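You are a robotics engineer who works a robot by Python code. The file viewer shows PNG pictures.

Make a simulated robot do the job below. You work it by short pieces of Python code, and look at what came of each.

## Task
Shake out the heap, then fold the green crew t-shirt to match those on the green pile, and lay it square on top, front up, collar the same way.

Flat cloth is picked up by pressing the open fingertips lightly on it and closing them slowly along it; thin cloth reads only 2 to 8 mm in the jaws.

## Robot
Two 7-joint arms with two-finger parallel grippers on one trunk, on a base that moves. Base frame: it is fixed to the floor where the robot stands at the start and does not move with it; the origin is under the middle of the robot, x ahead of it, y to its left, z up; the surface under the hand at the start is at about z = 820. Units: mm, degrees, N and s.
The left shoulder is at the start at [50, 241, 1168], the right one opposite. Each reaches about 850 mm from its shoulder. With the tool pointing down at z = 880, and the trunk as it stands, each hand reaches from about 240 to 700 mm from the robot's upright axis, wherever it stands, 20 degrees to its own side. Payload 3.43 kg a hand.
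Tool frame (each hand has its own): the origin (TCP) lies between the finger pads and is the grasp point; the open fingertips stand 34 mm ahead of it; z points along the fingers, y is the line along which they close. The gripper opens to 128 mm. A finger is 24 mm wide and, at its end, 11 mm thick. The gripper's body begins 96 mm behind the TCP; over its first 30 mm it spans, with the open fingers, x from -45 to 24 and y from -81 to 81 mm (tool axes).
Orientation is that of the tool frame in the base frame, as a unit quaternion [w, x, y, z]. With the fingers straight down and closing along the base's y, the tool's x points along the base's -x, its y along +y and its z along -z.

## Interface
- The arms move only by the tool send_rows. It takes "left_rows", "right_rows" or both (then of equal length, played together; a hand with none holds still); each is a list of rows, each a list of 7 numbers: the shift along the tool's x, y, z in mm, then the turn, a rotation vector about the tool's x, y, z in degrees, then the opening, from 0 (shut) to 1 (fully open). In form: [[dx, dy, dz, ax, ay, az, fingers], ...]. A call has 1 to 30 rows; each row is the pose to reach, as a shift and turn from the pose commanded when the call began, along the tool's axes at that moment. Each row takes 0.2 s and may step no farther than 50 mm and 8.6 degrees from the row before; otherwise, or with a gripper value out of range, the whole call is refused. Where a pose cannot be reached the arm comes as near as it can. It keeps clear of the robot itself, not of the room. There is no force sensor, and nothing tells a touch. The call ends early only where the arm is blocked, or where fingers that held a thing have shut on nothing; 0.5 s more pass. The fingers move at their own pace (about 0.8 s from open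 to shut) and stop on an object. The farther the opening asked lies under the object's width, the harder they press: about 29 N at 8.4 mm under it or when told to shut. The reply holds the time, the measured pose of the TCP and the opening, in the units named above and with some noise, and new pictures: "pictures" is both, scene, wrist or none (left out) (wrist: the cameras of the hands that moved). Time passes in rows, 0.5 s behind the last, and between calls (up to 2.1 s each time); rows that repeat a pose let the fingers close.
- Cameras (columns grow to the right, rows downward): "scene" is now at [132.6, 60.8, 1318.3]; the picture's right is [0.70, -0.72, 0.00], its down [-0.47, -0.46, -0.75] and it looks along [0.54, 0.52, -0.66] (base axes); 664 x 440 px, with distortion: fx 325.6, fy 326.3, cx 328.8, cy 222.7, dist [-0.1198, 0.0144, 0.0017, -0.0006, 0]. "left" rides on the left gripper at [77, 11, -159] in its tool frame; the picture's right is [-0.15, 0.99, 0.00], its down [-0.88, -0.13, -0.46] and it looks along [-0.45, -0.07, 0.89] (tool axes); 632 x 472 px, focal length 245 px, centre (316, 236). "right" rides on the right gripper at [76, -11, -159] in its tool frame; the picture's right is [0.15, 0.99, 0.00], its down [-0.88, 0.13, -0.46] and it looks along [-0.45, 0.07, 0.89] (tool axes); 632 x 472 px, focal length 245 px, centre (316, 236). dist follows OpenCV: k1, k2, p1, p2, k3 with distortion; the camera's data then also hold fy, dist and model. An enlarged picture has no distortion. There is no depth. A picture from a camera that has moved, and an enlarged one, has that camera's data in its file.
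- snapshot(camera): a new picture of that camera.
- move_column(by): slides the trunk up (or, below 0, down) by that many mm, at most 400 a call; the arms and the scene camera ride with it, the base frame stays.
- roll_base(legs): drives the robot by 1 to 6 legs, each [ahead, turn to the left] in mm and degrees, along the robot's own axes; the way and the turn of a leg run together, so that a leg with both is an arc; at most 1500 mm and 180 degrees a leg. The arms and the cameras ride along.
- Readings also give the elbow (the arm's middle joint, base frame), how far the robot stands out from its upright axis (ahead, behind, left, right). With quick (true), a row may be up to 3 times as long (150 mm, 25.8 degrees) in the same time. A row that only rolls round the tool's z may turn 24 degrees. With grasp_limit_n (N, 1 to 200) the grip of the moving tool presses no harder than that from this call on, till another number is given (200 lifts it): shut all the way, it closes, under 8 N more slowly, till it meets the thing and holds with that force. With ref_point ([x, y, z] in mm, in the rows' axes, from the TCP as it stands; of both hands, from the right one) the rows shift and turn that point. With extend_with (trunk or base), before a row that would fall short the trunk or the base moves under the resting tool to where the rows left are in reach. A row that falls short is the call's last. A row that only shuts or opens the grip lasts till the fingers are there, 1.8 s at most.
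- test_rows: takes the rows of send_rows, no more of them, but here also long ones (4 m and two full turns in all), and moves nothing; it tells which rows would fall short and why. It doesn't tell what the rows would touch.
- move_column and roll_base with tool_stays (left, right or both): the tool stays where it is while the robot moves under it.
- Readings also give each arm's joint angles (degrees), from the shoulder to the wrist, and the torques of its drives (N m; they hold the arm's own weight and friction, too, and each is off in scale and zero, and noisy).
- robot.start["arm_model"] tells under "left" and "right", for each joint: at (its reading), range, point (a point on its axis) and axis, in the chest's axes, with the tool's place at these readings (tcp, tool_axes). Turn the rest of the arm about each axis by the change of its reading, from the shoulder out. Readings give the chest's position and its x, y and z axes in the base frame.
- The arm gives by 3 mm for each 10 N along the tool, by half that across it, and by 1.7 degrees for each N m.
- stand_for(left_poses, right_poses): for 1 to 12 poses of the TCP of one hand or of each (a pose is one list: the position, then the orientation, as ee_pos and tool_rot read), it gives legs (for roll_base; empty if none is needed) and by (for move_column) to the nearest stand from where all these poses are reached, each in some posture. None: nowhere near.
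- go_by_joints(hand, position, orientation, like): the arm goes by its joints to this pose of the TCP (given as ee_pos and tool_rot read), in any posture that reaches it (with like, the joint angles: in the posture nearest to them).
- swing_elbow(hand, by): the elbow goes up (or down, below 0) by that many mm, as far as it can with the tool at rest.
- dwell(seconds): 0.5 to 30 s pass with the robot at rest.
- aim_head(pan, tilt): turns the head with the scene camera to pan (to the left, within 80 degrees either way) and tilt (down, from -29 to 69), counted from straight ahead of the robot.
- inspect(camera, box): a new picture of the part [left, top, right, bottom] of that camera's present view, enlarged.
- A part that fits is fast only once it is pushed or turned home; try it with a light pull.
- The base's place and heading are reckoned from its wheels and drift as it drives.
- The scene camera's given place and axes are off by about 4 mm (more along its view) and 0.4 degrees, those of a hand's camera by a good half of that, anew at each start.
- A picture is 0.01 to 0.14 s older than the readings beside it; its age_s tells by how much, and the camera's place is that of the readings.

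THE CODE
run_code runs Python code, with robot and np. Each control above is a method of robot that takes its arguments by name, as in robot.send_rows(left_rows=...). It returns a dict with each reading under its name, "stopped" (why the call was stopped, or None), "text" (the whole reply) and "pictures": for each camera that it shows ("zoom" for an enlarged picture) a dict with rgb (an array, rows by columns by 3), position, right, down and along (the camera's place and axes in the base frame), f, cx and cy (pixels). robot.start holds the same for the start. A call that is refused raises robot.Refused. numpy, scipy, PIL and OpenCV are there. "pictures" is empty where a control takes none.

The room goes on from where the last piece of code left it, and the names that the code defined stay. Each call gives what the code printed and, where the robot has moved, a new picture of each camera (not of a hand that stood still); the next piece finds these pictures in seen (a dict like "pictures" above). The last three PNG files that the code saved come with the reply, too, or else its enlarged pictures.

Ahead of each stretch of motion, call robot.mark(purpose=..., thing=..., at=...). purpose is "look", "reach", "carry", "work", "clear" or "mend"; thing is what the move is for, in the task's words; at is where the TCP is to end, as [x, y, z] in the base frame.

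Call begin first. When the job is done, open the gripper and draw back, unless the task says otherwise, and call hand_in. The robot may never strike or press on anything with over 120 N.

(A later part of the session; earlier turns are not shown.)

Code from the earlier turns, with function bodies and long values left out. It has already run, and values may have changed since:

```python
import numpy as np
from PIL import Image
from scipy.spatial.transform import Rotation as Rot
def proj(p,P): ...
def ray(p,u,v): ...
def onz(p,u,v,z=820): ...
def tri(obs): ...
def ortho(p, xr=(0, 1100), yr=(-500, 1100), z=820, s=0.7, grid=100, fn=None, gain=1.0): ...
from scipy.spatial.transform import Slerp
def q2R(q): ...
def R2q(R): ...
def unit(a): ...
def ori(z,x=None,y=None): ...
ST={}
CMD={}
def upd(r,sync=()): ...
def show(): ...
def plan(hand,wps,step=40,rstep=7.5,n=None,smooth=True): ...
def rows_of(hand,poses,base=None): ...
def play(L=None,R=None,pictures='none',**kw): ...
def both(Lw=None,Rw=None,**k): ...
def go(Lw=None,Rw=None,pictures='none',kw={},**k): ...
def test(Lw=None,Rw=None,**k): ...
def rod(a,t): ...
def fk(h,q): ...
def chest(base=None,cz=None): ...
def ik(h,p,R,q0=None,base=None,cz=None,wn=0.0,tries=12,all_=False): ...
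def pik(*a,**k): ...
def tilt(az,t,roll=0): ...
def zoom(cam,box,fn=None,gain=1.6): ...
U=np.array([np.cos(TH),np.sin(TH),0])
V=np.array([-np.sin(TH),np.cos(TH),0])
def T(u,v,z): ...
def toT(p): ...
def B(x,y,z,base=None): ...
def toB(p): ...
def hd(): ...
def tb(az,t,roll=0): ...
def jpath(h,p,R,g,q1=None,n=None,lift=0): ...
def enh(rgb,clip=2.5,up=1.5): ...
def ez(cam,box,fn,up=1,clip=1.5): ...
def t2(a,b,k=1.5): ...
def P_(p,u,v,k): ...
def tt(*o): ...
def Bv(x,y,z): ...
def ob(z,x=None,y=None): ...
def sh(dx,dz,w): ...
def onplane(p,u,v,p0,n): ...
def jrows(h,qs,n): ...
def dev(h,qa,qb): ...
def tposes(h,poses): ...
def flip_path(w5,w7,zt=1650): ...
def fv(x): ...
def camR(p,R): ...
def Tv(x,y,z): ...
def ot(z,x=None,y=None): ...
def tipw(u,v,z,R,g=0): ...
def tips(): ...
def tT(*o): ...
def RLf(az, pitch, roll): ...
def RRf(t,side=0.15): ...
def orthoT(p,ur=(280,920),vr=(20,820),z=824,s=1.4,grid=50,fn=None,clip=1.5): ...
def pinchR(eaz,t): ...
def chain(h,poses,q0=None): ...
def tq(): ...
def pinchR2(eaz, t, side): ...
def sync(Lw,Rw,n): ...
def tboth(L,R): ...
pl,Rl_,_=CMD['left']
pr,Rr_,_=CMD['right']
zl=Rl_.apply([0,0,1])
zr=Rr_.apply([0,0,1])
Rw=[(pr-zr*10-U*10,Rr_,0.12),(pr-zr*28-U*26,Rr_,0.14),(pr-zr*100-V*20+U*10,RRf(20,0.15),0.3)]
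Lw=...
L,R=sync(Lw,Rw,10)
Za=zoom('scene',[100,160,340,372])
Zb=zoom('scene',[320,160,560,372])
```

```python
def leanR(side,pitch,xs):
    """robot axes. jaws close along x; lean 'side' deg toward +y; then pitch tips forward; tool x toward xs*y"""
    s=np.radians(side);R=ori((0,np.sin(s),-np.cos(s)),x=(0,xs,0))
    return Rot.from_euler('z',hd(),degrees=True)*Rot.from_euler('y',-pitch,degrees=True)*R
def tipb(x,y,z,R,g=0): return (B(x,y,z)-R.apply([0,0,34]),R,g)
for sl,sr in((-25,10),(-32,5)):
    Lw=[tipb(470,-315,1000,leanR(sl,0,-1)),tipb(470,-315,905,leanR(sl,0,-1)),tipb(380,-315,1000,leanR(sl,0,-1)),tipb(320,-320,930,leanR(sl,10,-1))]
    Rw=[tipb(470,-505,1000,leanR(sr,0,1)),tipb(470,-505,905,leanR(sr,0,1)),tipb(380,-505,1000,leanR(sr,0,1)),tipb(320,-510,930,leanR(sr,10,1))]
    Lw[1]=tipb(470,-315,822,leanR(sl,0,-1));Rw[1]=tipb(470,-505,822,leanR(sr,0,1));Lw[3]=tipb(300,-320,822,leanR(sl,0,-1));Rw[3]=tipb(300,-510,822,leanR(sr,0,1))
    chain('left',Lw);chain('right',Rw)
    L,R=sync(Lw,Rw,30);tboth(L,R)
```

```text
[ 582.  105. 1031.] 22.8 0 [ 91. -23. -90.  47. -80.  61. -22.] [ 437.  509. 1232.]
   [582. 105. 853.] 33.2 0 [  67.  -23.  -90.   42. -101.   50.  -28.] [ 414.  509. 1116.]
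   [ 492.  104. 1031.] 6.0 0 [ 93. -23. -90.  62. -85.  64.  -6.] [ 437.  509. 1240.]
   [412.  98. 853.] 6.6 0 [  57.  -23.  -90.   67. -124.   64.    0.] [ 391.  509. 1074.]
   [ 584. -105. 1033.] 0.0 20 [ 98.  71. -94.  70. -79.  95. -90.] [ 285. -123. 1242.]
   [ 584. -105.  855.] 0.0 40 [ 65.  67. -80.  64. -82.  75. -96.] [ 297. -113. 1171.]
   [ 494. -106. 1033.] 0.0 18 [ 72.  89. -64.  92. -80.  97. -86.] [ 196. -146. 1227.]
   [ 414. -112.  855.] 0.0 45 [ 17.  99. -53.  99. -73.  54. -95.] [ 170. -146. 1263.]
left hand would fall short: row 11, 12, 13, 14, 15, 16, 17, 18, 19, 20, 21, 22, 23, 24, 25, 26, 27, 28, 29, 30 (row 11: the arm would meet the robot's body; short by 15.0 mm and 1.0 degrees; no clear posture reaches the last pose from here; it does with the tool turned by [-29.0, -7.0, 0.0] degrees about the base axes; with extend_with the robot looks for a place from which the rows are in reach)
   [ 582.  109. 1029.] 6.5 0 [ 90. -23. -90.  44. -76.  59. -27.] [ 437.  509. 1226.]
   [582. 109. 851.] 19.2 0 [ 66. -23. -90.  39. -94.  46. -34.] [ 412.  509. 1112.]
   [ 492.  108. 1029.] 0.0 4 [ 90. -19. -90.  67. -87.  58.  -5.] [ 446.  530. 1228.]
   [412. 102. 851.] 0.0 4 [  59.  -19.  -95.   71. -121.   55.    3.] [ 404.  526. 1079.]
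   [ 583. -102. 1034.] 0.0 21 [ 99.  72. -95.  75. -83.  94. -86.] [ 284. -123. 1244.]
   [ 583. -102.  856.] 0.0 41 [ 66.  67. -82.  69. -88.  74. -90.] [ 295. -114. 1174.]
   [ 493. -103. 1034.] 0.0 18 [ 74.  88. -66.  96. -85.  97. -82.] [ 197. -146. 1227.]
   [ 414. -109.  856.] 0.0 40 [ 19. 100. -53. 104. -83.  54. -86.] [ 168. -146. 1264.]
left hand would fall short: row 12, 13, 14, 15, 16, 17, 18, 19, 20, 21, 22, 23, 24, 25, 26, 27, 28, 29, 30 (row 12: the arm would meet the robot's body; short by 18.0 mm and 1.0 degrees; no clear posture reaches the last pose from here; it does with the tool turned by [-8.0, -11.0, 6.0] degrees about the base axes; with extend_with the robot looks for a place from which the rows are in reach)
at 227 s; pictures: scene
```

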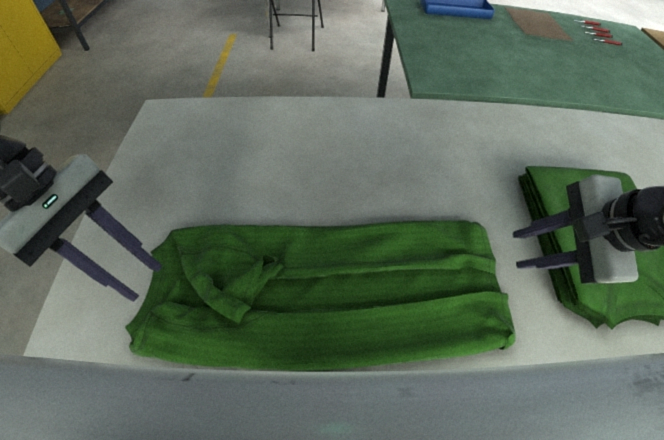

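```python
def F(tu,tv):
    R=ot((np.sin(np.radians(tu)),0,-np.cos(np.radians(tu))),x=(1,0,0))
    return Rot.from_rotvec(U*np.radians(tv))*R
print(toT(F(0,30).apply([0,0,1])))
def emu(ws,st):
    """poses as they would lie relative to me if I stood at st=(u,v,heading to table normal)"""
    b=ST['robot x, y, heading'];p0=T(st[0],st[1],0);M=Rot.from_euler('z',b[2]-(st[2]+12.1),degrees=True)
    return [(np.array([b[0],b[1],0])+M.apply(p-p0),M*R,g) for p,R,g in ws]
S1=(70,389,35);S2=(70,389,-20)
LA=[tipw(378,714,900,F(12,0),.66),tipw(378,714,822,F(12,0),.66),tipw(378,673,822,F(12,0)),tipw(380,643,885,F(10,-10)),tipw(383,573,975,F(8,-18)),tipw(386,470,1038,F(5,-22))]
RA=[tipw(570,701,900,F(10,0),.6),tipw(570,701,822,F(10,0),.6),tipw(570,664,822,F(10,0)),tipw(572,636,885,F(10,5)),tipw(575,568,975,F(10,15)),tipw(578,468,1038,F(10,28))]
LB=[LA[-1],tipw(388,388,1050,F(3,-20)),tipw(392,285,1027,F(0,-15)),tipw(395,193,952,F(0,-8)),tipw(398,131,884,F(0,0)),tipw(398,106,858,F(0,8))]
RB=[RA[-1],tipw(580,392,1050,F(10,30)),tipw(584,293,1027,F(10,32)),tipw(587,205,952,F(10,34)),tipw(590,147,884,F(10,35)),tipw(590,123,858,F(10,35))]
for st,a,b in((S1,LA,RA),(S2,LB,RB)):
    print(st);chain('left',emu(a,st));print();chain('right',emu(b,st))
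    L,R=sync(emu(a,st),emu(b,st),30);tboth(L,R)
```

```text
[ 4.82724968e-18  5.00000000e-01 -8.66025404e-01]
(70, 389, 35)
   [541. 499. 933.] 0.0 31 [  87.   35.  -98.  113. -105.   73.   45.] [ 419.  812. 1208.]
   [541. 499. 855.] 0.0 36 [  74.   34.  -98.  108. -116.   70.   44.] [ 412.  806. 1151.]
   [518. 465. 855.] 0.0 34 [  75.   29. -100.  110. -118.   71.   52.] [ 426.  782. 1152.]
   [507. 443. 918.] 0.0 33 [  81.   31.  -95.  111. -101.   70.   47.] [ 429.  791. 1183.]
   [ 473.  387. 1007.] 0.0 32 [ 93.  25. -92. 112. -83.  69.  51.] [ 445.  763. 1239.]
   [ 420.  301. 1069.] 0.0 34 [102.  11. -90. 106. -72.  67.  60.] [ 459.  686. 1289.]

   [693. 379. 933.] 0.0 26 [  88.    3. -100.   58.  -96.   81.   92.] [ 474.  170. 1214.]
   [693. 379. 855.] 0.0 24 [  78.    1.  -99.   51. -104.   76.   90.] [ 467.  183. 1161.]
   [672. 348. 855.] 0.0 32 [  80.    9. -100.   65. -105.   76.   95.] [ 468.  137. 1167.]
   [656. 322. 918.] 0.0 40 [  87.   21. -100.   83. -102.   75.  101.] [ 461.   74. 1209.]
   [ 617.  259. 1007.] 0.0 36 [  94.   43.  -94.  108. -100.   75.  103.] [ 406.  -31. 1242.]
   [ 559.  169. 1068.] 0.0 17 [ 86.  73. -75. 127. -95.  71.  92.] [ 276. -127. 1223.]
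every row is in reach
(70, 389, -20)
   [ 369.  599. 1069.] 30.7 0 [ 40.  49. -12. 144. -79. 115.  97.] [ 302.  880. 1083.]
   [ 402.  522. 1082.] 1.5 0 [ 94.  54. -73. 144. -82.  82. 112.] [ 350.  888. 1248.]
   [ 444.  425. 1060.] 0.0 19 [107.  29. -94. 125. -82.  71. 116.] [ 424.  782. 1309.]
   [480. 336. 986.] 0.0 29 [ 98.   6. -99. 101. -87.  73. 114.] [ 465.  664. 1266.]
   [507. 275. 918.] 0.0 11 [ 86. -12. -99.  73. -92.  81. 105.] [ 457.  567. 1201.]
   [517. 247. 892.] 6.3 0 [  75.  -23.  -90.   52. -104.   92.   95.] [ 427.  509. 1153.]

   [ 557.  637. 1068.] 0.0 14 [ 96.  -9. -89.  66. -77.  64.  56.] [ 465.  234. 1257.]
   [ 586.  565. 1079.] 0.0 27 [ 95.   4. -87.  74. -75.  65.  51.] [ 473.  165. 1255.]
   [ 625.  473. 1055.] 0.0 41 [ 90.  18. -85.  78. -73.  66.  40.] [ 467.   92. 1228.]
   [659. 391. 980.] 0.0 49 [ 79.  26. -83.  73. -73.  66.  24.] [ 448.   47. 1177.]
   [682. 337. 911.] 0.0 49 [ 72.  27. -80.  63. -72.  66.   9.] [ 437.   41. 1141.]
   [690. 314. 885.] 0.0 48 [ 70.  27. -80.  57. -71.  67.   3.] [ 434.   43. 1130.]
left hand would fall short: row 12, 13, 14, 15, 16, 17, 18, 19, 20, 21, 30 (row 12: joint 4 at its end (1 is at the shoulder); short by 8.0 mm and 7.0 degrees; no clear posture reaches the last pose from here; it does with the tool turned by [-13.0, -8.0, 0.0] degrees about the base axes; with extend_with the robot looks for a place from which the rows are in reach)
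at 227 s; pictures: scene
```

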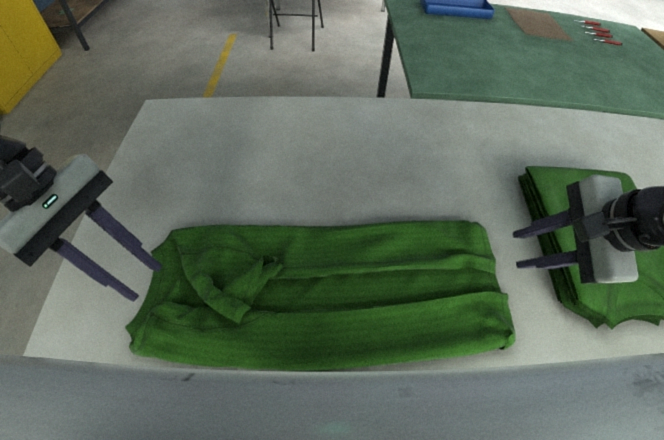

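```python
LA=[tipw(378,714,900,F(12,0),.66),tipw(378,714,822,F(12,0),.66),tipw(378,673,822,F(12,0)),tipw(380,643,885,F(10,-10)),tipw(383,573,975,F(6,-16)),tipw(386,470,1035,F(0,-20)),tipw(388,390,1046,F(-4,-20))]
RA=[tipw(570,701,900,F(14,0),.6),tipw(570,701,822,F(14,0),.6),tipw(570,664,822,F(14,0)),tipw(572,636,885,F(12,5)),tipw(575,568,975,F(12,15)),tipw(578,468,1035,F(12,26)),tipw(580,394,1046,F(12,30))]
LB=[LA[-1],tipw(392,285,1025,F(-2,-15)),tipw(395,193,952,F(0,-8)),tipw(398,131,884,F(2,-2)),tipw(398,106,858,F(4,3))]
RB=[RA[-1],tipw(584,293,1025,F(13,32)),tipw(587,205,952,F(14,34)),tipw(590,147,884,F(15,35)),tipw(590,123,858,F(15,35))]
for st,a,b in(((65,390,28),LA,RA),((65,390,-25),LB,RB),((30,371,-22),LB,RB)):
    print(st);chain('left',emu(a,st)[-5:]);print();chain('right',emu(b,st)[-5:])
    L,R=sync(emu(a,st),emu(b,st),30);tboth(L,R)
```

```text
(65, 390, 28)
   [511. 511. 855.] 0.0 28 [  73.   37.  -99.  116. -121.   72.   56.] [ 402.  820. 1149.]
   [503. 488. 918.] 0.0 27 [  80.   40.  -94.  117. -103.   70.   51.] [ 403.  830. 1180.]
   [ 477.  427. 1008.] 0.0 29 [ 94.  31. -93. 115. -83.  71.  56.] [ 431.  791. 1245.]
   [ 436.  335. 1067.] 0.0 37 [103.  14. -91. 106. -68.  71.  61.] [ 455.  706. 1293.]
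   [ 403.  262. 1078.] 0.0 22 [105.  -1. -91.  95. -63.  71.  64.] [ 457.  626. 1307.]

   [676. 415. 855.] 0.0 21 [  78.   -2. -100.   56. -109.   76.   92.] [ 466.  199. 1160.]
   [665. 386. 918.] 0.0 33 [  87.   10. -100.   75. -103.   75.   97.] [ 472.  131. 1206.]
   [ 633.  319. 1007.] 0.0 42 [  95.   33.  -96.  101. -101.   73.  101.] [ 437.   16. 1248.]
   [ 587.  224. 1065.] 0.0 23 [ 92.  61. -83. 121. -97.  71.  93.] [ 337.  -95. 1234.]
   [ 554.  156. 1075.] 0.0 17 [ 80.  78. -69. 127. -91.  69.  81.] [ 251. -136. 1220.]
every row is in reach
(65, 390, -25)
   [ 398.  552. 1078.] 0.0 1 [102.  65. -83. 143. -74.  76. 103.] [ 300.  919. 1260.]
   [ 447.  456. 1058.] 0.0 17 [106.  36. -94. 127. -81.  72. 116.] [ 408.  814. 1298.]
   [490. 370. 986.] 0.0 35 [ 98.  12. -99. 105. -88.  73. 117.] [ 461.  696. 1267.]
   [520. 312. 918.] 0.0 19 [  87.   -4. -100.   82.  -94.   79.  112.] [ 465.  608. 1208.]
   [531. 286. 892.] 0.0 9 [  82.  -14. -100.   66.  -97.   84.  106.] [ 451.  555. 1182.]

   [ 573.  609. 1075.] 0.0 20 [ 95.  -3. -87.  69. -75.  64.  48.] [ 471.  204. 1253.]
   [ 620.  518. 1053.] 0.0 34 [ 90.  11. -85.  74. -74.  64.  38.] [ 473.  127. 1226.]
   [660. 439. 979.] 0.0 43 [ 79.  20. -82.  71. -75.  63.  23.] [ 458.   80. 1172.]
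   [688. 387. 911.] 0.0 45 [ 71.  22. -80.  61. -74.  63.   9.] [ 446.   70. 1134.]
   [698. 366. 885.] 0.0 44 [ 69.  21. -79.  55. -73.  63.   2.] [ 443.   73. 1123.]
every row is in reach
(30, 371, -22)
   [ 430.  568. 1078.] 0.0 8 [100.  66. -84. 136. -73.  78.  92.] [ 297.  921. 1254.]
   [ 474.  469. 1058.] 0.0 21 [104.  38. -93. 123. -80.  74. 106.] [ 404.  824. 1289.]
   [513. 381. 986.] 0.0 37 [ 97.  14. -99. 102. -87.  74. 109.] [ 460.  706. 1263.]
   [539. 321. 918.] 0.0 20 [  87.   -3. -100.   79.  -94.   78.  105.] [ 466.  615. 1207.]
   [549. 295. 892.] 0.0 10 [  82.  -13. -100.   64.  -97.   83.  100.] [ 453.  560. 1182.]

   [ 608.  615. 1075.] 0.0 16 [ 95.  -7. -87.  58. -74.  65.  44.] [ 468.  224. 1252.]
   [ 650.  522. 1053.] 0.0 31 [ 90.   8. -85.  65. -74.  65.  36.] [ 474.  145. 1227.]
   [687. 441. 979.] 0.0 40 [ 80.  17. -82.  63. -75.  64.  22.] [ 463.   96. 1174.]
   [711. 388. 911.] 0.0 42 [ 72.  19. -79.  54. -74.  63.   8.] [ 452.   87. 1136.]
   [720. 366. 885.] 0.0 41 [ 70.  18. -78.  48. -72.  63.   1.] [ 449.   91. 1126.]
every row is in reach
at 227 s; pictures: scene
```

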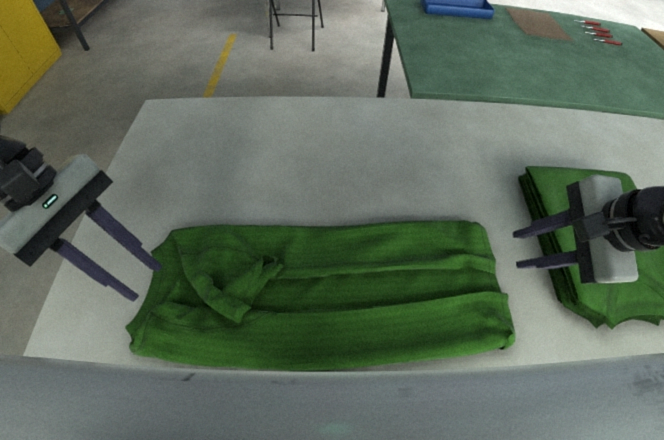

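```python
robot.mark(purpose='reach',thing='shoulders of the t-shirt',at=T(474,705,856).tolist())
upd(robot.roll_base(legs=[[-62,29.5]]),('left','right'))
def stand():
    b=ST['robot x, y, heading'];return (*toT(np.array([b[0],b[1],0]))[:2].round(1),round(b[2]-12.1,1))
print(stand(),tips())
Lw=[tipw(300,730,960,F(10,-15),.5),tipw(378,716,895,F(12,0),.66)]
Rw=[tipw(580,480,950,F(12,8),.45),tipw(570,703,895,F(14,0),.6)]
L,R=sync(Lw,Rw,18)
if tboth(L,R):
    play(L,R);upd(robot.aim_head(pan=0,tilt=54));show()
    ZL=ez('left',[190,90,450,290],'z1.png',1.4,1.0)
    ZR=ez('right',[190,90,450,290],'z2.png',1.4,1.0)
```

```text
(np.float64(54.4), np.float64(384.8), 30.0) [array([191.5, 765.7, 956.2]), array([547. , 307.2, 915.8])]
every row is in reach
Traceback (most recent call last):
  File "code98", line 11, in <module>
    play(L,R);upd(robot.aim_head(pan=0,tilt=54));show()
    ~~~~^^^^^
  File "code8", line 51, in play
    r=robot.send_rows(**a,pictures=pictures if i+30>=N else 'none',**kw);upd(r)
Refused: row 1 steps farther than a row can; nothing moved
at 230 s; pictures: scene, right, left
```

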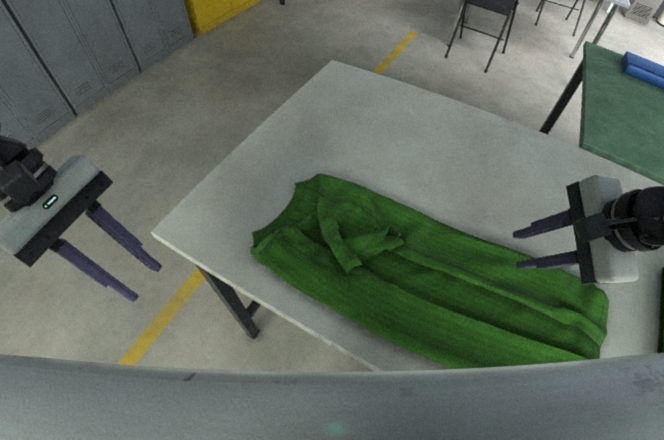

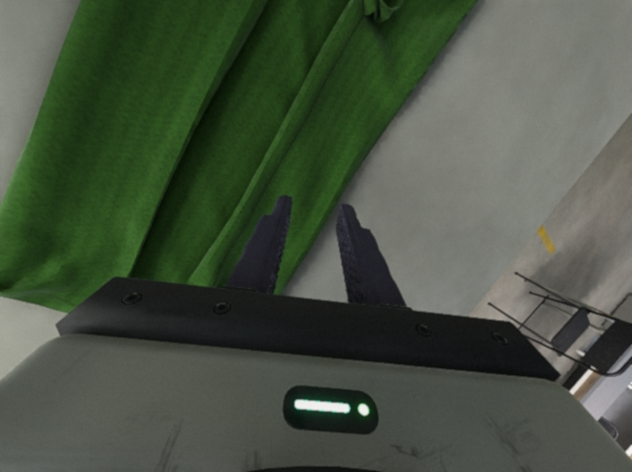

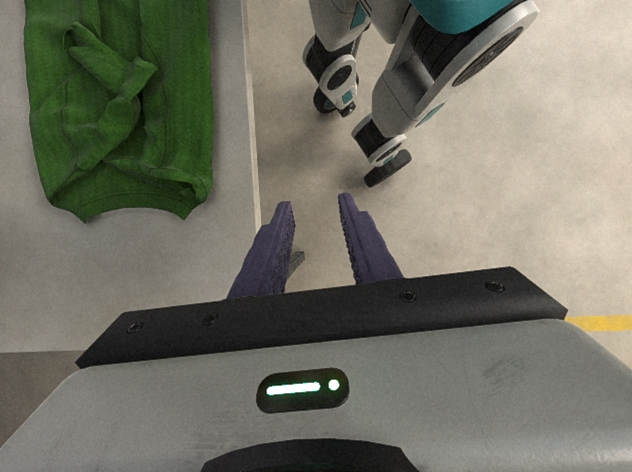

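```python
ZLc=zoom('left',[0,20,260,240]);orthoT(ZLc,ur=(320,640),vr=(480,800),z=830,s=2.6,grid=20,fn='o1.png',clip=1.0)
_sync=sync
def sync(Lw,Rw,n):
    while True:
        o=_sync(Lw,Rw,n);ok=True
        for h,s in zip(('left','right'),o):
            s=[tuple(CMD[h])]+s
            ok&=all(np.linalg.norm(a[0]-b[0])<48 and np.degrees((a[1].inv()*b[1]).magnitude())<8.3 for a,b in zip(s,s[1:]))
        if ok: return o
        n+=1
Lw=[tipw(378,716,895,F(12,0),.66)]
Rw=[tipw(570,703,895,F(14,0),.6)]
Lw=[tipw(290,740,950,Slerp([0,1],Rot.concatenate([CMD['left'][1],Lw[0][1]]))(0.5),.5)]+Lw
Rw=[tipw(575,500,945,Slerp([0,1],Rot.concatenate([CMD['right'][1],Rw[0][1]]))(0.5),.45)]+Rw
L,R=sync(Lw,Rw,14)
if tboth(L,R):
    play(L,R);show()
    ZL=ez('left',[190,90,450,290],'z1.png',1.4,1.0)
    ZR=ez('right',[190,90,450,290],'z2.png',1.4,1.0)
```

```text
every row is in reach
left [212.9 778.  928.8] cmd [212.6 777.8 928.3] z [ 0.2   0.04 -0.98] x [0.96 0.2  0.2 ] w 85.2 q [  62.   38.  -69.  113. -117.   91.   38.] el [-107.0, 885.0, 1112.0]
right [402.2 804.8 928.3] cmd [401.9 805.1 928. ] z [ 0.24  0.06 -0.97] x [0.95 0.2  0.24] w 77.4 q [  83.   -7.  -92.   45. -108.   82.   85.] el [352.0, 493.0, 1189.0]
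base [-27.6, 387.5, 42.1] chest [-30.9, 388.8, 1226.5] out [660.0, 280.0, 480.0, 300.0] trav [-398.0, 3.0] head [0.0, 55.9] t 233.4 stopped None
at 233 s; pictures: scene, right, left, o1.png, z1.png, z2.png
```

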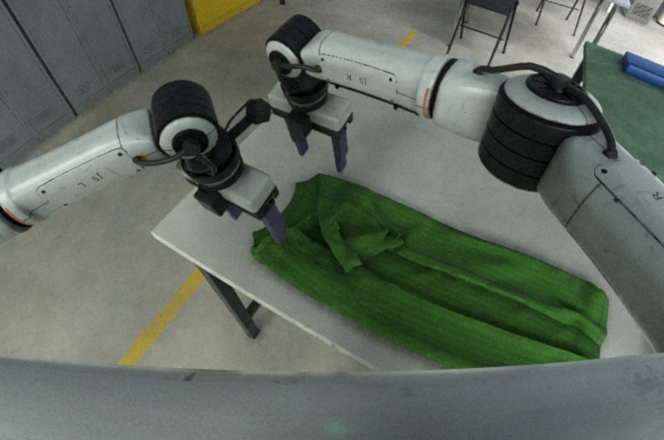

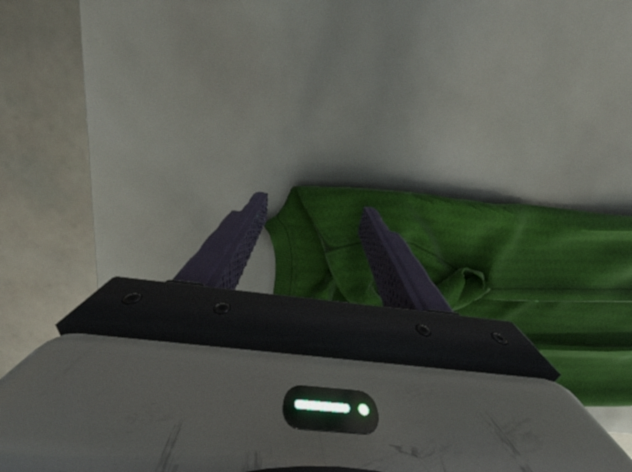

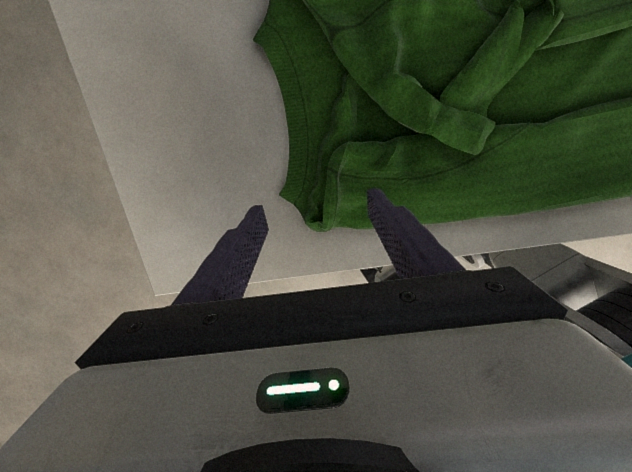

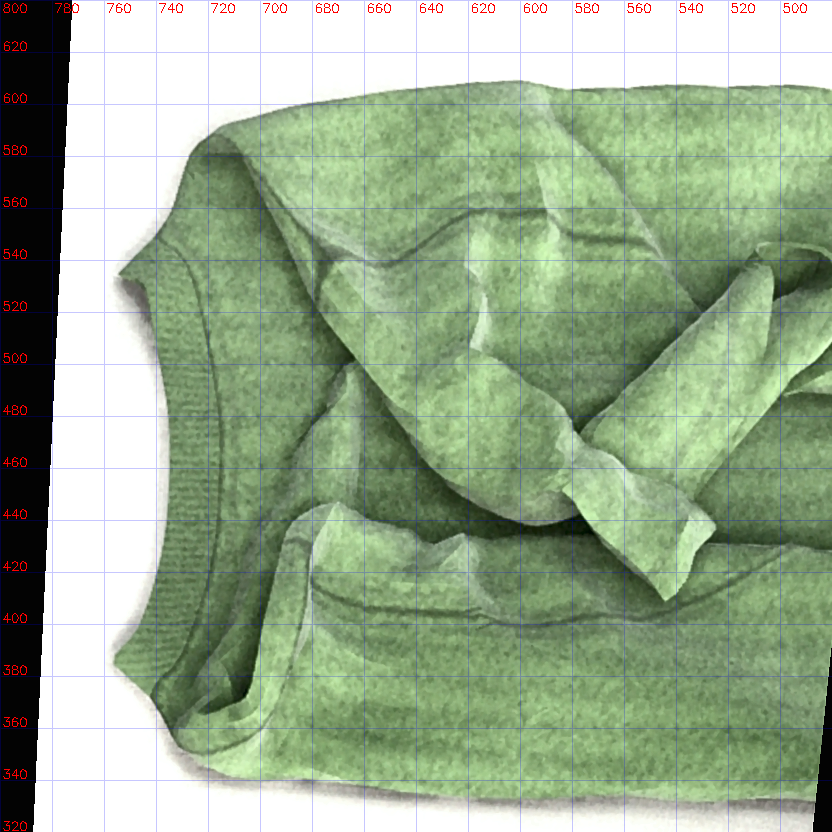

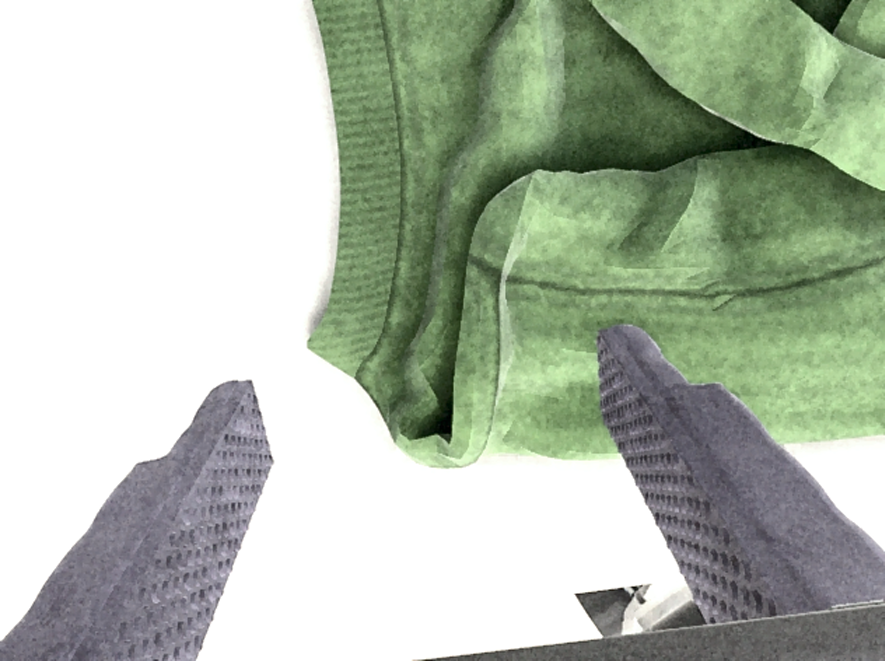

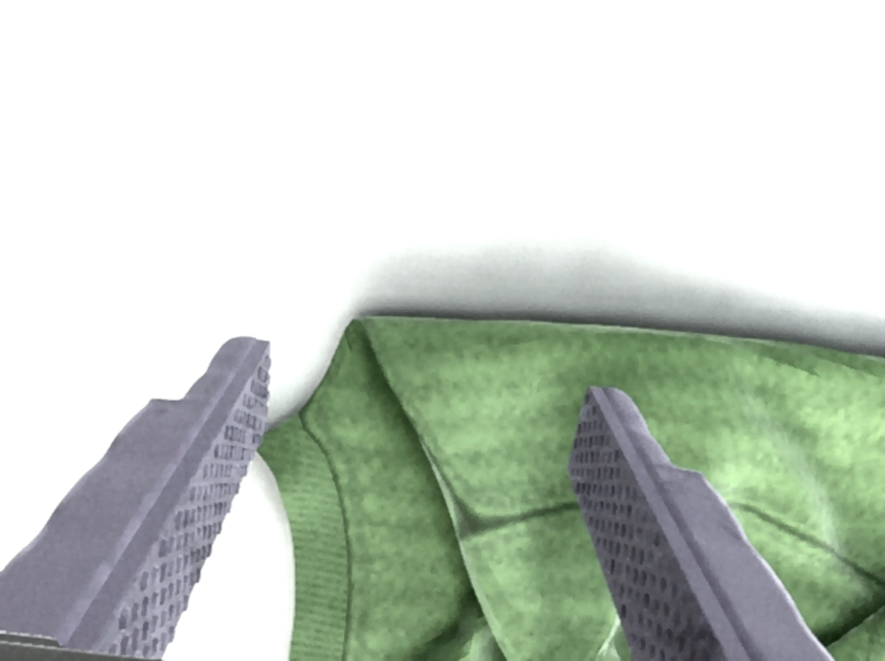

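```python
orthoT(ZL,ur=(320,480),vr=(600,790),z=828,s=3.2,grid=20,fn='a.png',clip=1.0);orthoT(ZR,ur=(480,640),vr=(600,790),z=828,s=3.2,grid=20,fn='b.png',clip=1.0)
Image.fromarray(np.hstack([np.array(Image.open('a.png')),np.array(Image.open('b.png'))])).save('z3.png')
import os;os.remove('a.png');os.remove('b.png')
print('collar tip near');tT(P_(ZL,308,343,1.4),(ZLc,*proj(ZLc,T(385,756,830))))
print('flap corner near');tT(P_(ZL,538,171,1.4),(ZLc,*proj(ZLc,T(446,671,830))))
print('flap seam far');tT(P_(ZR,470,522,1.4),(ZLc,*proj(ZLc,T(541,672,830))))
print('far corner');tT(P_(ZR,356,319,1.4),(ZLc,*proj(ZLc,T(590,716,830))))
```

```text
collar tip near
[392. 757. 820.] [1.8 1.8]
flap corner near
[434. 676. 845.] [0.7 0.7]
flap seam far
[526. 679. 843.] [3.1 3.1]
far corner
[586. 723. 834.] [5.9 5.9]
at 233 s; pictures: z3.png
```

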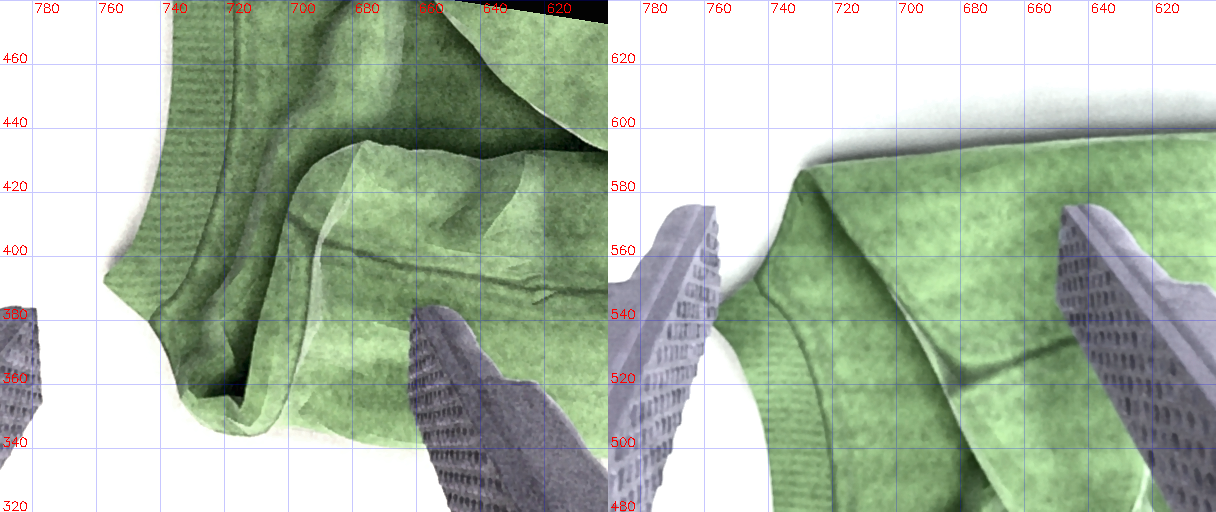

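```python
FL=F(12,-3.5);FR=F(14,-3.5)
Lw=[tipw(376,714,845,FL,.72),tipw(376,714,828,FL,.72),tipw(376,714,822,FL,.72)]
Rw=[tipw(566,709,845,FR,.64),tipw(566,709,828,FR,.64),tipw(566,709,822.5,FR,.64)]
L,R=sync(Lw[:2],Rw[:2],4);L+=[Lw[2]];R+=[Rw[2]]
print(tq())
if tboth(L,R):
    play(L,R);print(tips(),tq())
    ZL=ez('left',[200,120,440,290],'z1.png',1.4,1.0)
    ZR=ez('right',[200,120,440,290],'z2.png',1.4,1.0)
```

```text
(array([14.28,  1.33,  8.53,  1.24, -0.13, -0.19, -0.12]), array([14.56, -0.97,  4.01,  0.91, -0.3 , -0.23, -0.08]))
right hand would fall short: row 3, 4, 5 (row 3: the arm would meet the robot's body; short by 5.0 mm and 0.0 degrees; the last pose is in reach with the trunk moved by -50.0 mm; with extend_with the robot looks for a place from which the rows are in reach)
at 233 s; pictures: scene
```

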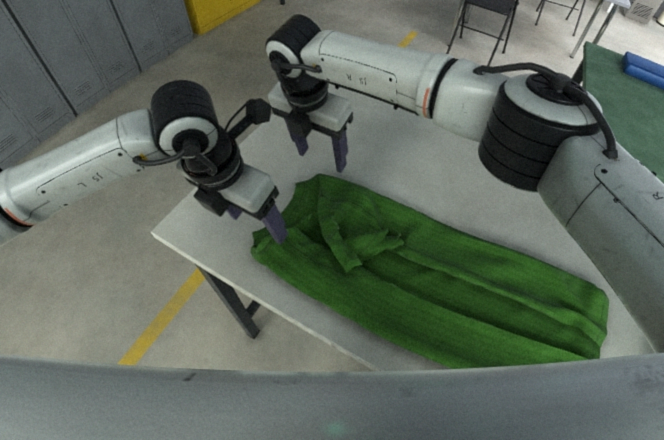

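```python
for tu,tv in((14,0),(8,-3),(8,0),(20,-3)):
    Rw=[tipw(566,709,845,F(tu,tv),.64),tipw(566,709,822,F(tu,tv),.64)];print(tu,tv,end=' ');tboth(None,plan('right',Rw,step=20))
s=stand()
for dh in(5,8):
    Lw=[tipw(376,714,845,FL,.72),tipw(376,714,822,FL,.72)];Rw=[tipw(566,709,845,FR,.64),tipw(566,709,822,FR,.64)]
    L,R=sync(emu(Lw,(s[0],s[1],s[2]+dh)),emu(Rw,(s[0],s[1],s[2]+dh)),6);print(dh,end=' ');tboth(L,R)
```

```text
14 0 every row is in reach
8 -3 right hand would fall short: row 3, 4, 5 (row 3: the arm would meet the robot's body; short by 9.0 mm and 1.0 degrees; the last pose is in reach with the trunk moved by -150.0 mm; with extend_with the robot looks for a place from which the rows are in reach)
8 0 right hand would fall short: row 5 (row 5: the arm would meet the robot's body; short by 7.0 mm and 0.0 degrees; the last pose is in reach with the trunk moved by -50.0 mm; with extend_with the robot looks for a place from which the rows are in reach)
20 -3 every row is in reach
5 every row is in reach
8 every row is in reach
at 233 s; pictures: scene
```

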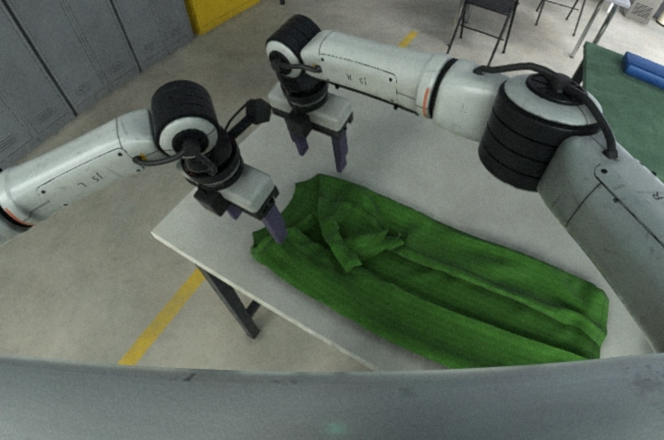

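```python
FL=F(16,-3.5);FR=F(19,-3)
Lw=[tipw(376,714,845,FL,.72),tipw(376,714,829,FL,.72),tipw(376,714,823,FL,.72)]
Rw=[tipw(566,709,845,FR,.64),tipw(566,709,829,FR,.64),tipw(566,709,823,FR,.64)]
L,R=sync(Lw[:2],Rw[:2],4);L+=[Lw[2]];R+=[Rw[2]]
if tboth(L,R):
    play(L,R);print(tips(),tq())
    ZL=ez('left',[200,120,440,290],'z1.png',1.4,1.0)
    ZR=ez('right',[200,120,440,290],'z2.png',1.4,1.0)
```

```text
every row is in reach
[array([376.2, 714.4, 825.8]), array([565.2, 708.7, 824.7])] (array([11.23,  1.41,  5.39,  0.45, -0.22, -0.08, -0.13]), array([12.98, -1.75,  2.76,  0.82, -0.07, -0.17, -0.08]))
at 235 s; pictures: scene, right, left, z1.png, z2.png
```

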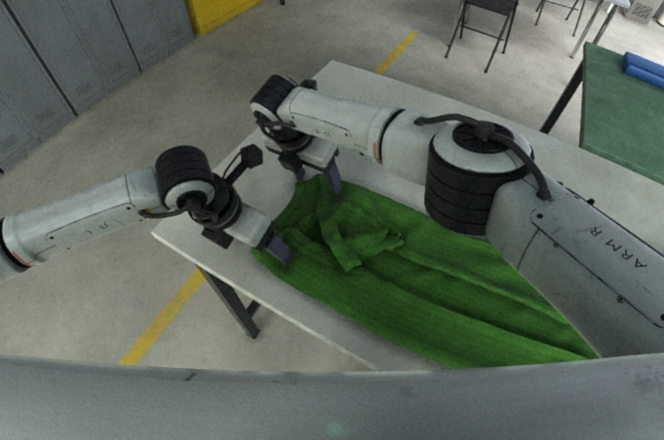

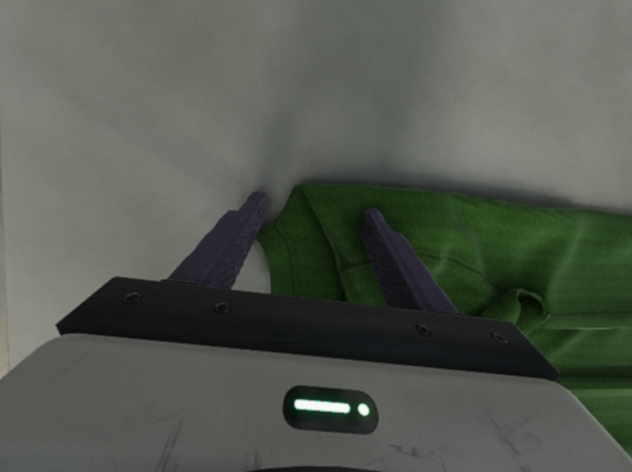

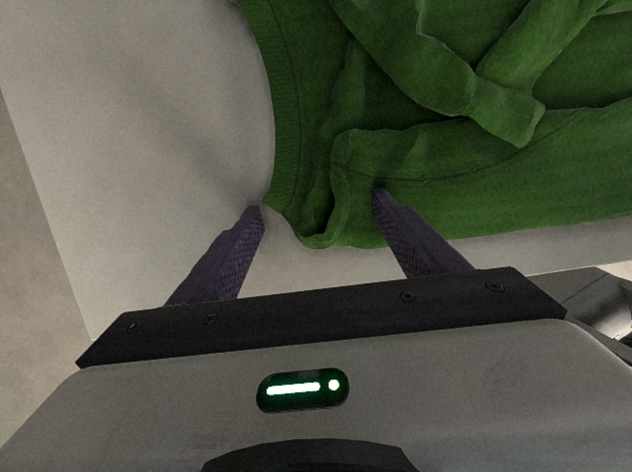

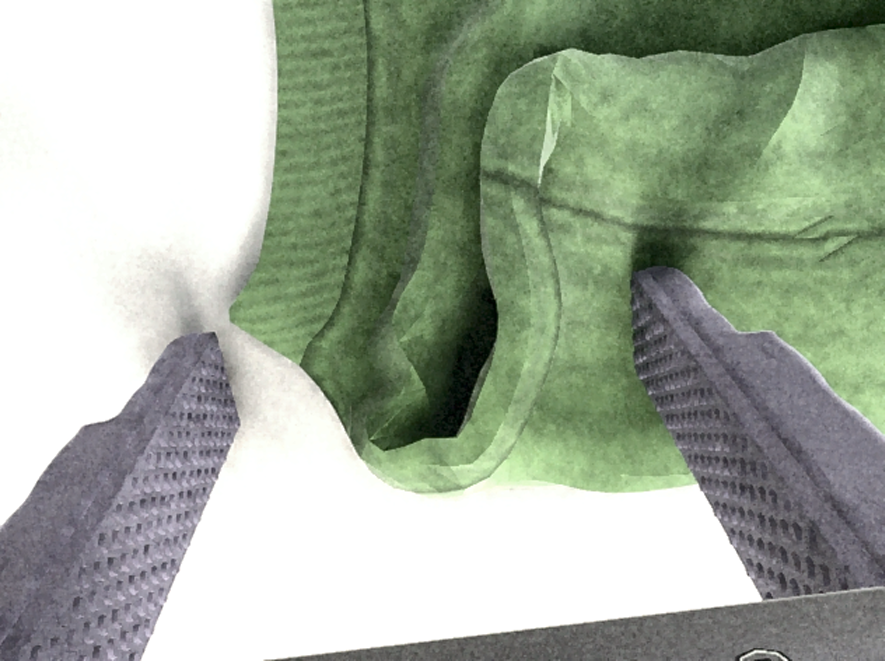

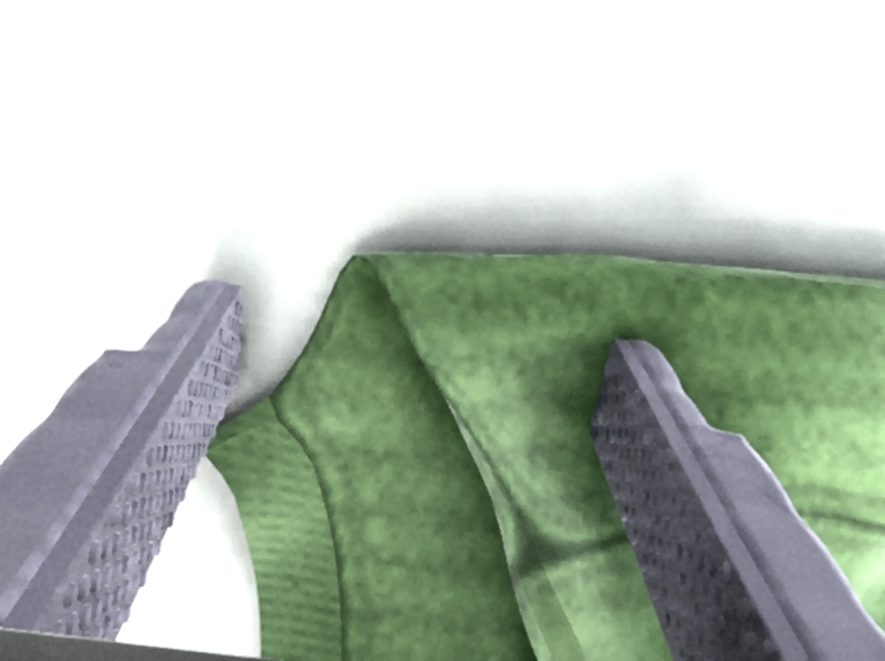

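```python
N=11;L=[];R=[]
for i in range(1,N+1):
    f=i/N
    L.append(tipw(376,714-42*f,823,FL,.72*(1-f)));R.append(tipw(566,709-38*f,822.5,FR,.64*(1-f)))
L+=[L[-1]];R+=[R[-1]]
play(L,R);show();print(tips())
ZL=ez('left',[200,120,440,290],'z1.png',1.4,1.0)
ZR=ez('right',[200,120,440,290],'z2.png',1.4,1.0)
```

```text
left [218.2 735.3 859. ] cmd [217.2 735.9 855.6] z [ 0.29  0.   -0.96] x [0.93 0.22 0.28] w 8.8 q [  52.   37.  -74.  114. -128.   79.   42.] el [-120.0, 868.0, 1073.0]
right [400.6 775.7 858.1] cmd [401.6 774.1 854.6] z [ 0.33  0.02 -0.94] x [0.92 0.22 0.32] w 8.5 q [  77.   -5.  -99.   51. -114.   79.   92.] el [357.0, 481.0, 1156.0]
base [-27.6, 387.5, 42.1] chest [-31.5, 388.3, 1226.2] out [630.0, 280.0, 480.0, 300.0] trav [-398.0, 3.0] head [0.0, 55.9] t 238.1 stopped None
[array([377.1, 671.2, 826.5]), array([565.3, 673. , 826. ])]
at 238 s; pictures: scene, right, left, z1.png, z2.png
```

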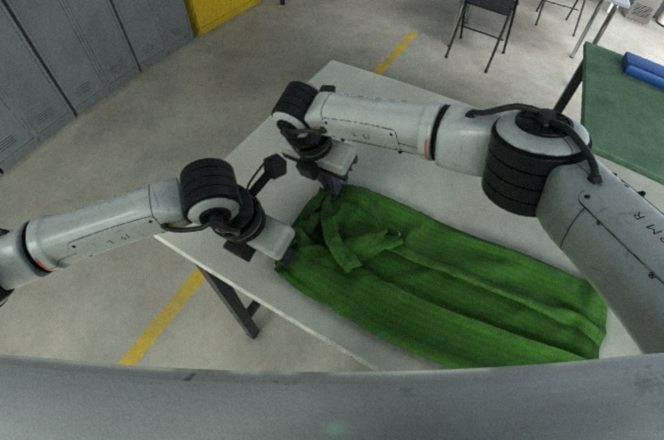

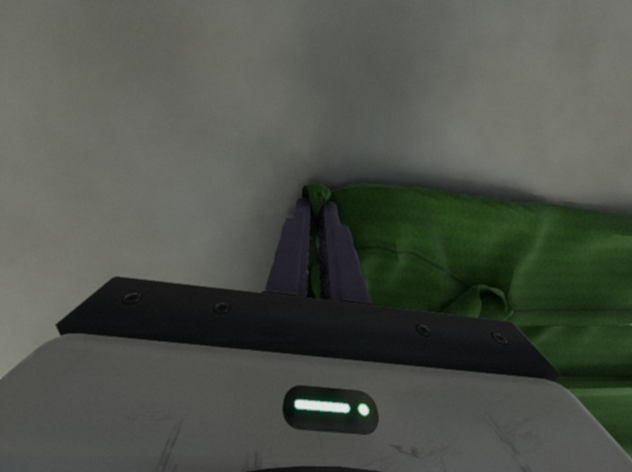

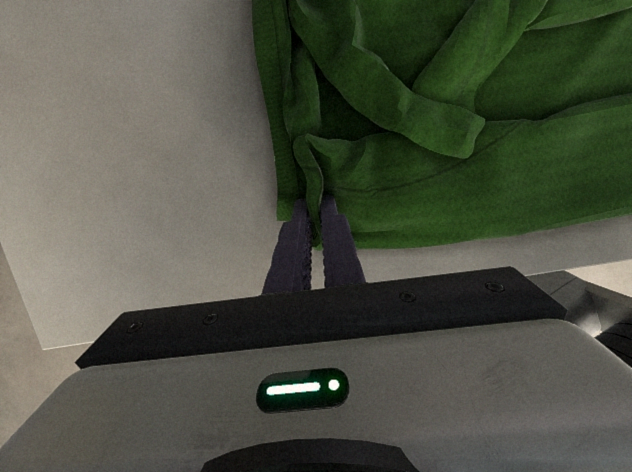

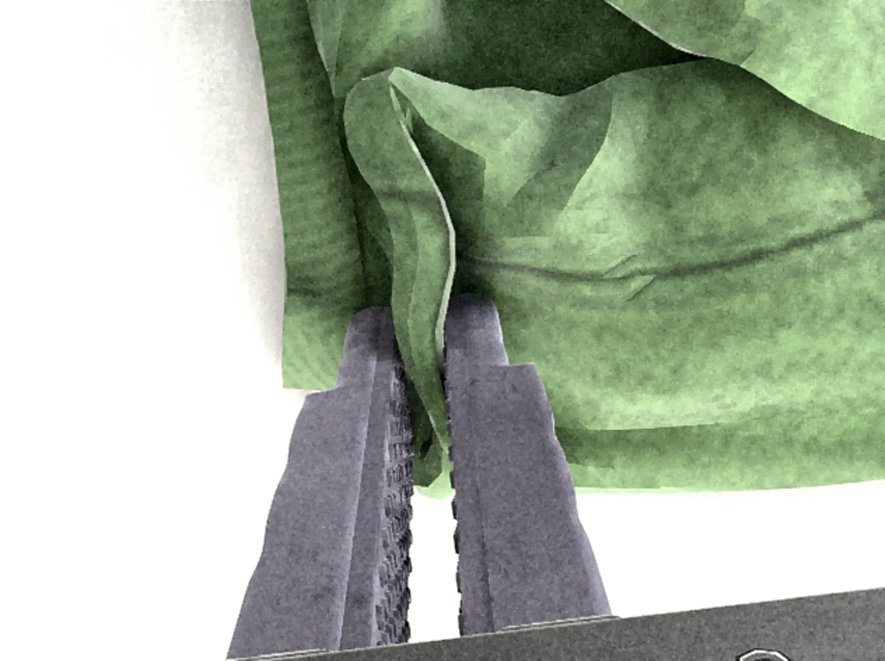

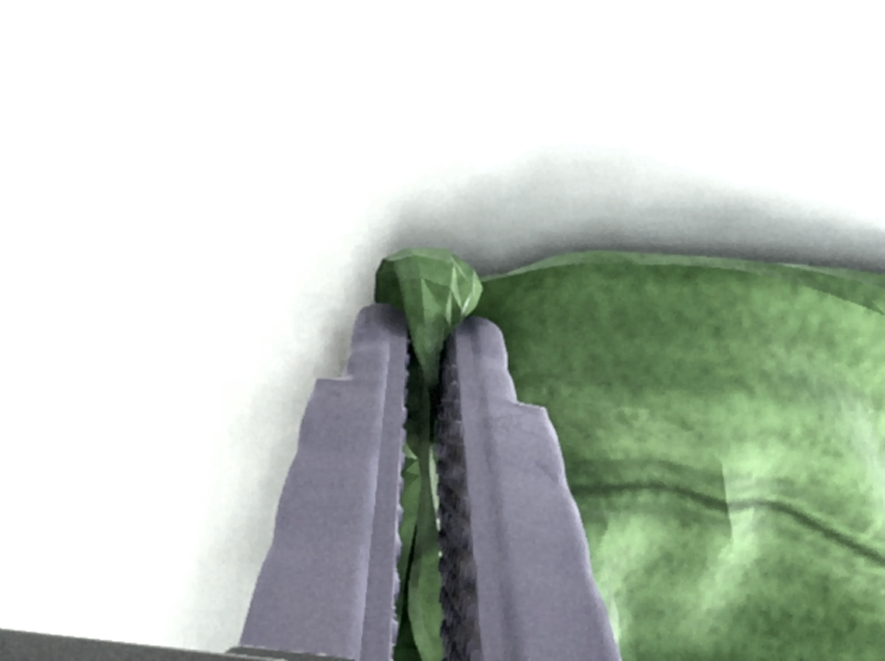

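```python
LA=[tipw(377,664,845,F(15,-5)),tipw(379,640,888,F(13,-10)),tipw(383,570,975,F(8,-16)),tipw(386,470,1033,F(2,-20)),tipw(389,380,1045,F(-3,-20))]
RA=[tipw(567,665,845,F(18,0)),tipw(569,641,888,F(16,6)),tipw(573,572,975,F(14,16)),tipw(576,474,1033,F(12,26)),tipw(579,386,1045,F(12,30))]
L,R=sync(LA,RA,18)
if tboth(L,R):
    robot.mark(purpose='work',thing='t-shirt: fold in half, collar end over to the hem',at=T(490,120,892).tolist())
    play(L,R);show();print(tips())
```

```text
every row is in reach
left [ 300.   465.7 1076.4] cmd [ 300.   464.8 1076.9] z [ 0.02 -0.34 -0.94] x [ 0.98  0.19 -0.05] w 5.1 q [ 80.  -9. -68.  90. -89.  96.  67.] el [110.0, 753.0, 1182.0]
right [ 481.   481.1 1074.3] cmd [ 481.8  481.1 1073.8] z [ 0.1   0.53 -0.84] x [0.98 0.1  0.18] w 7.2 q [ 84.  82. -74. 126. -89.  67.  78.] el [420.0, 63.0, 1225.0]
base [-27.6, 387.5, 42.1] chest [-31.0, 389.0, 1225.8] out [470.0, 280.0, 300.0, 610.0] trav [-398.0, 3.0] head [0.0, 55.9] t 242.2 stopped None
[array([ 389.2,  380.9, 1044.5]), array([ 578.3,  386.4, 1045.6])]
at 242 s; pictures: scene, right, left
```

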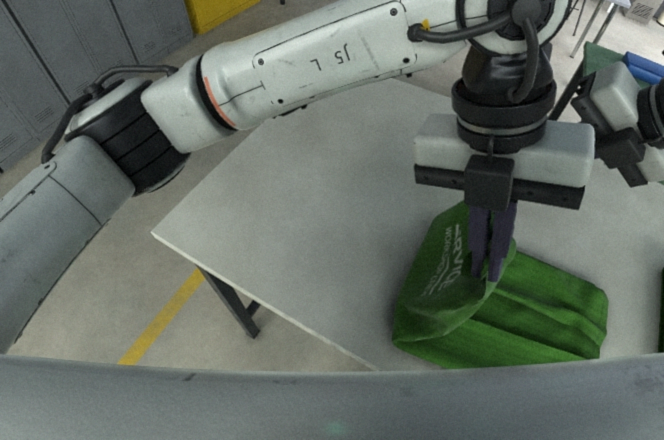

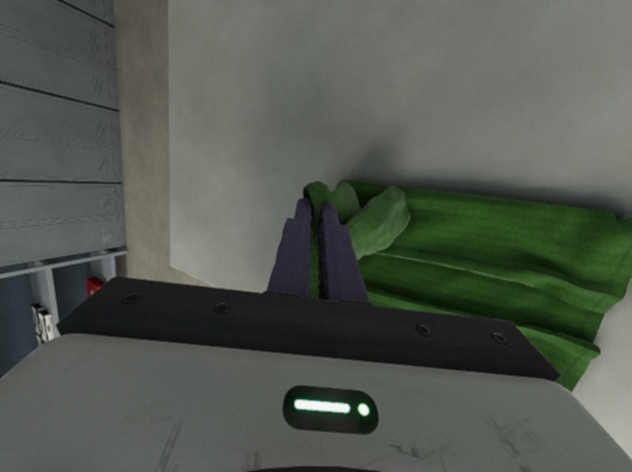

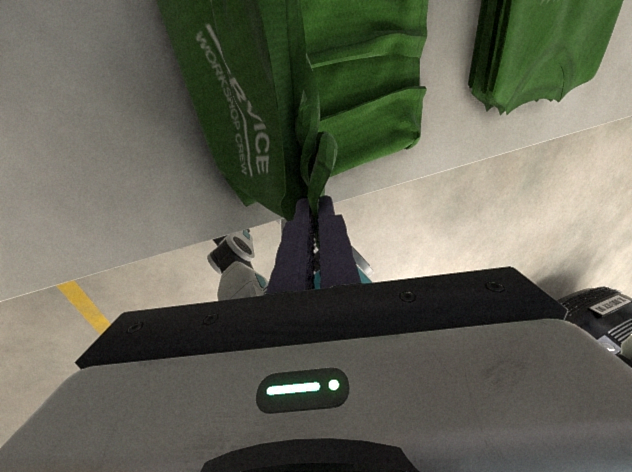

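```python
Z1=ez('scene',[370,180,620,372],'z1.png',1.6,1.0)
Z2=ez('left',[150,0,450,250],'z2.png',1.6,1.0)
Z3=ez('right',[270,150,500,310],'z3.png',1.5,1.0)
```

```text
at 244 s; pictures: z1.png, z2.png, z3.png
```

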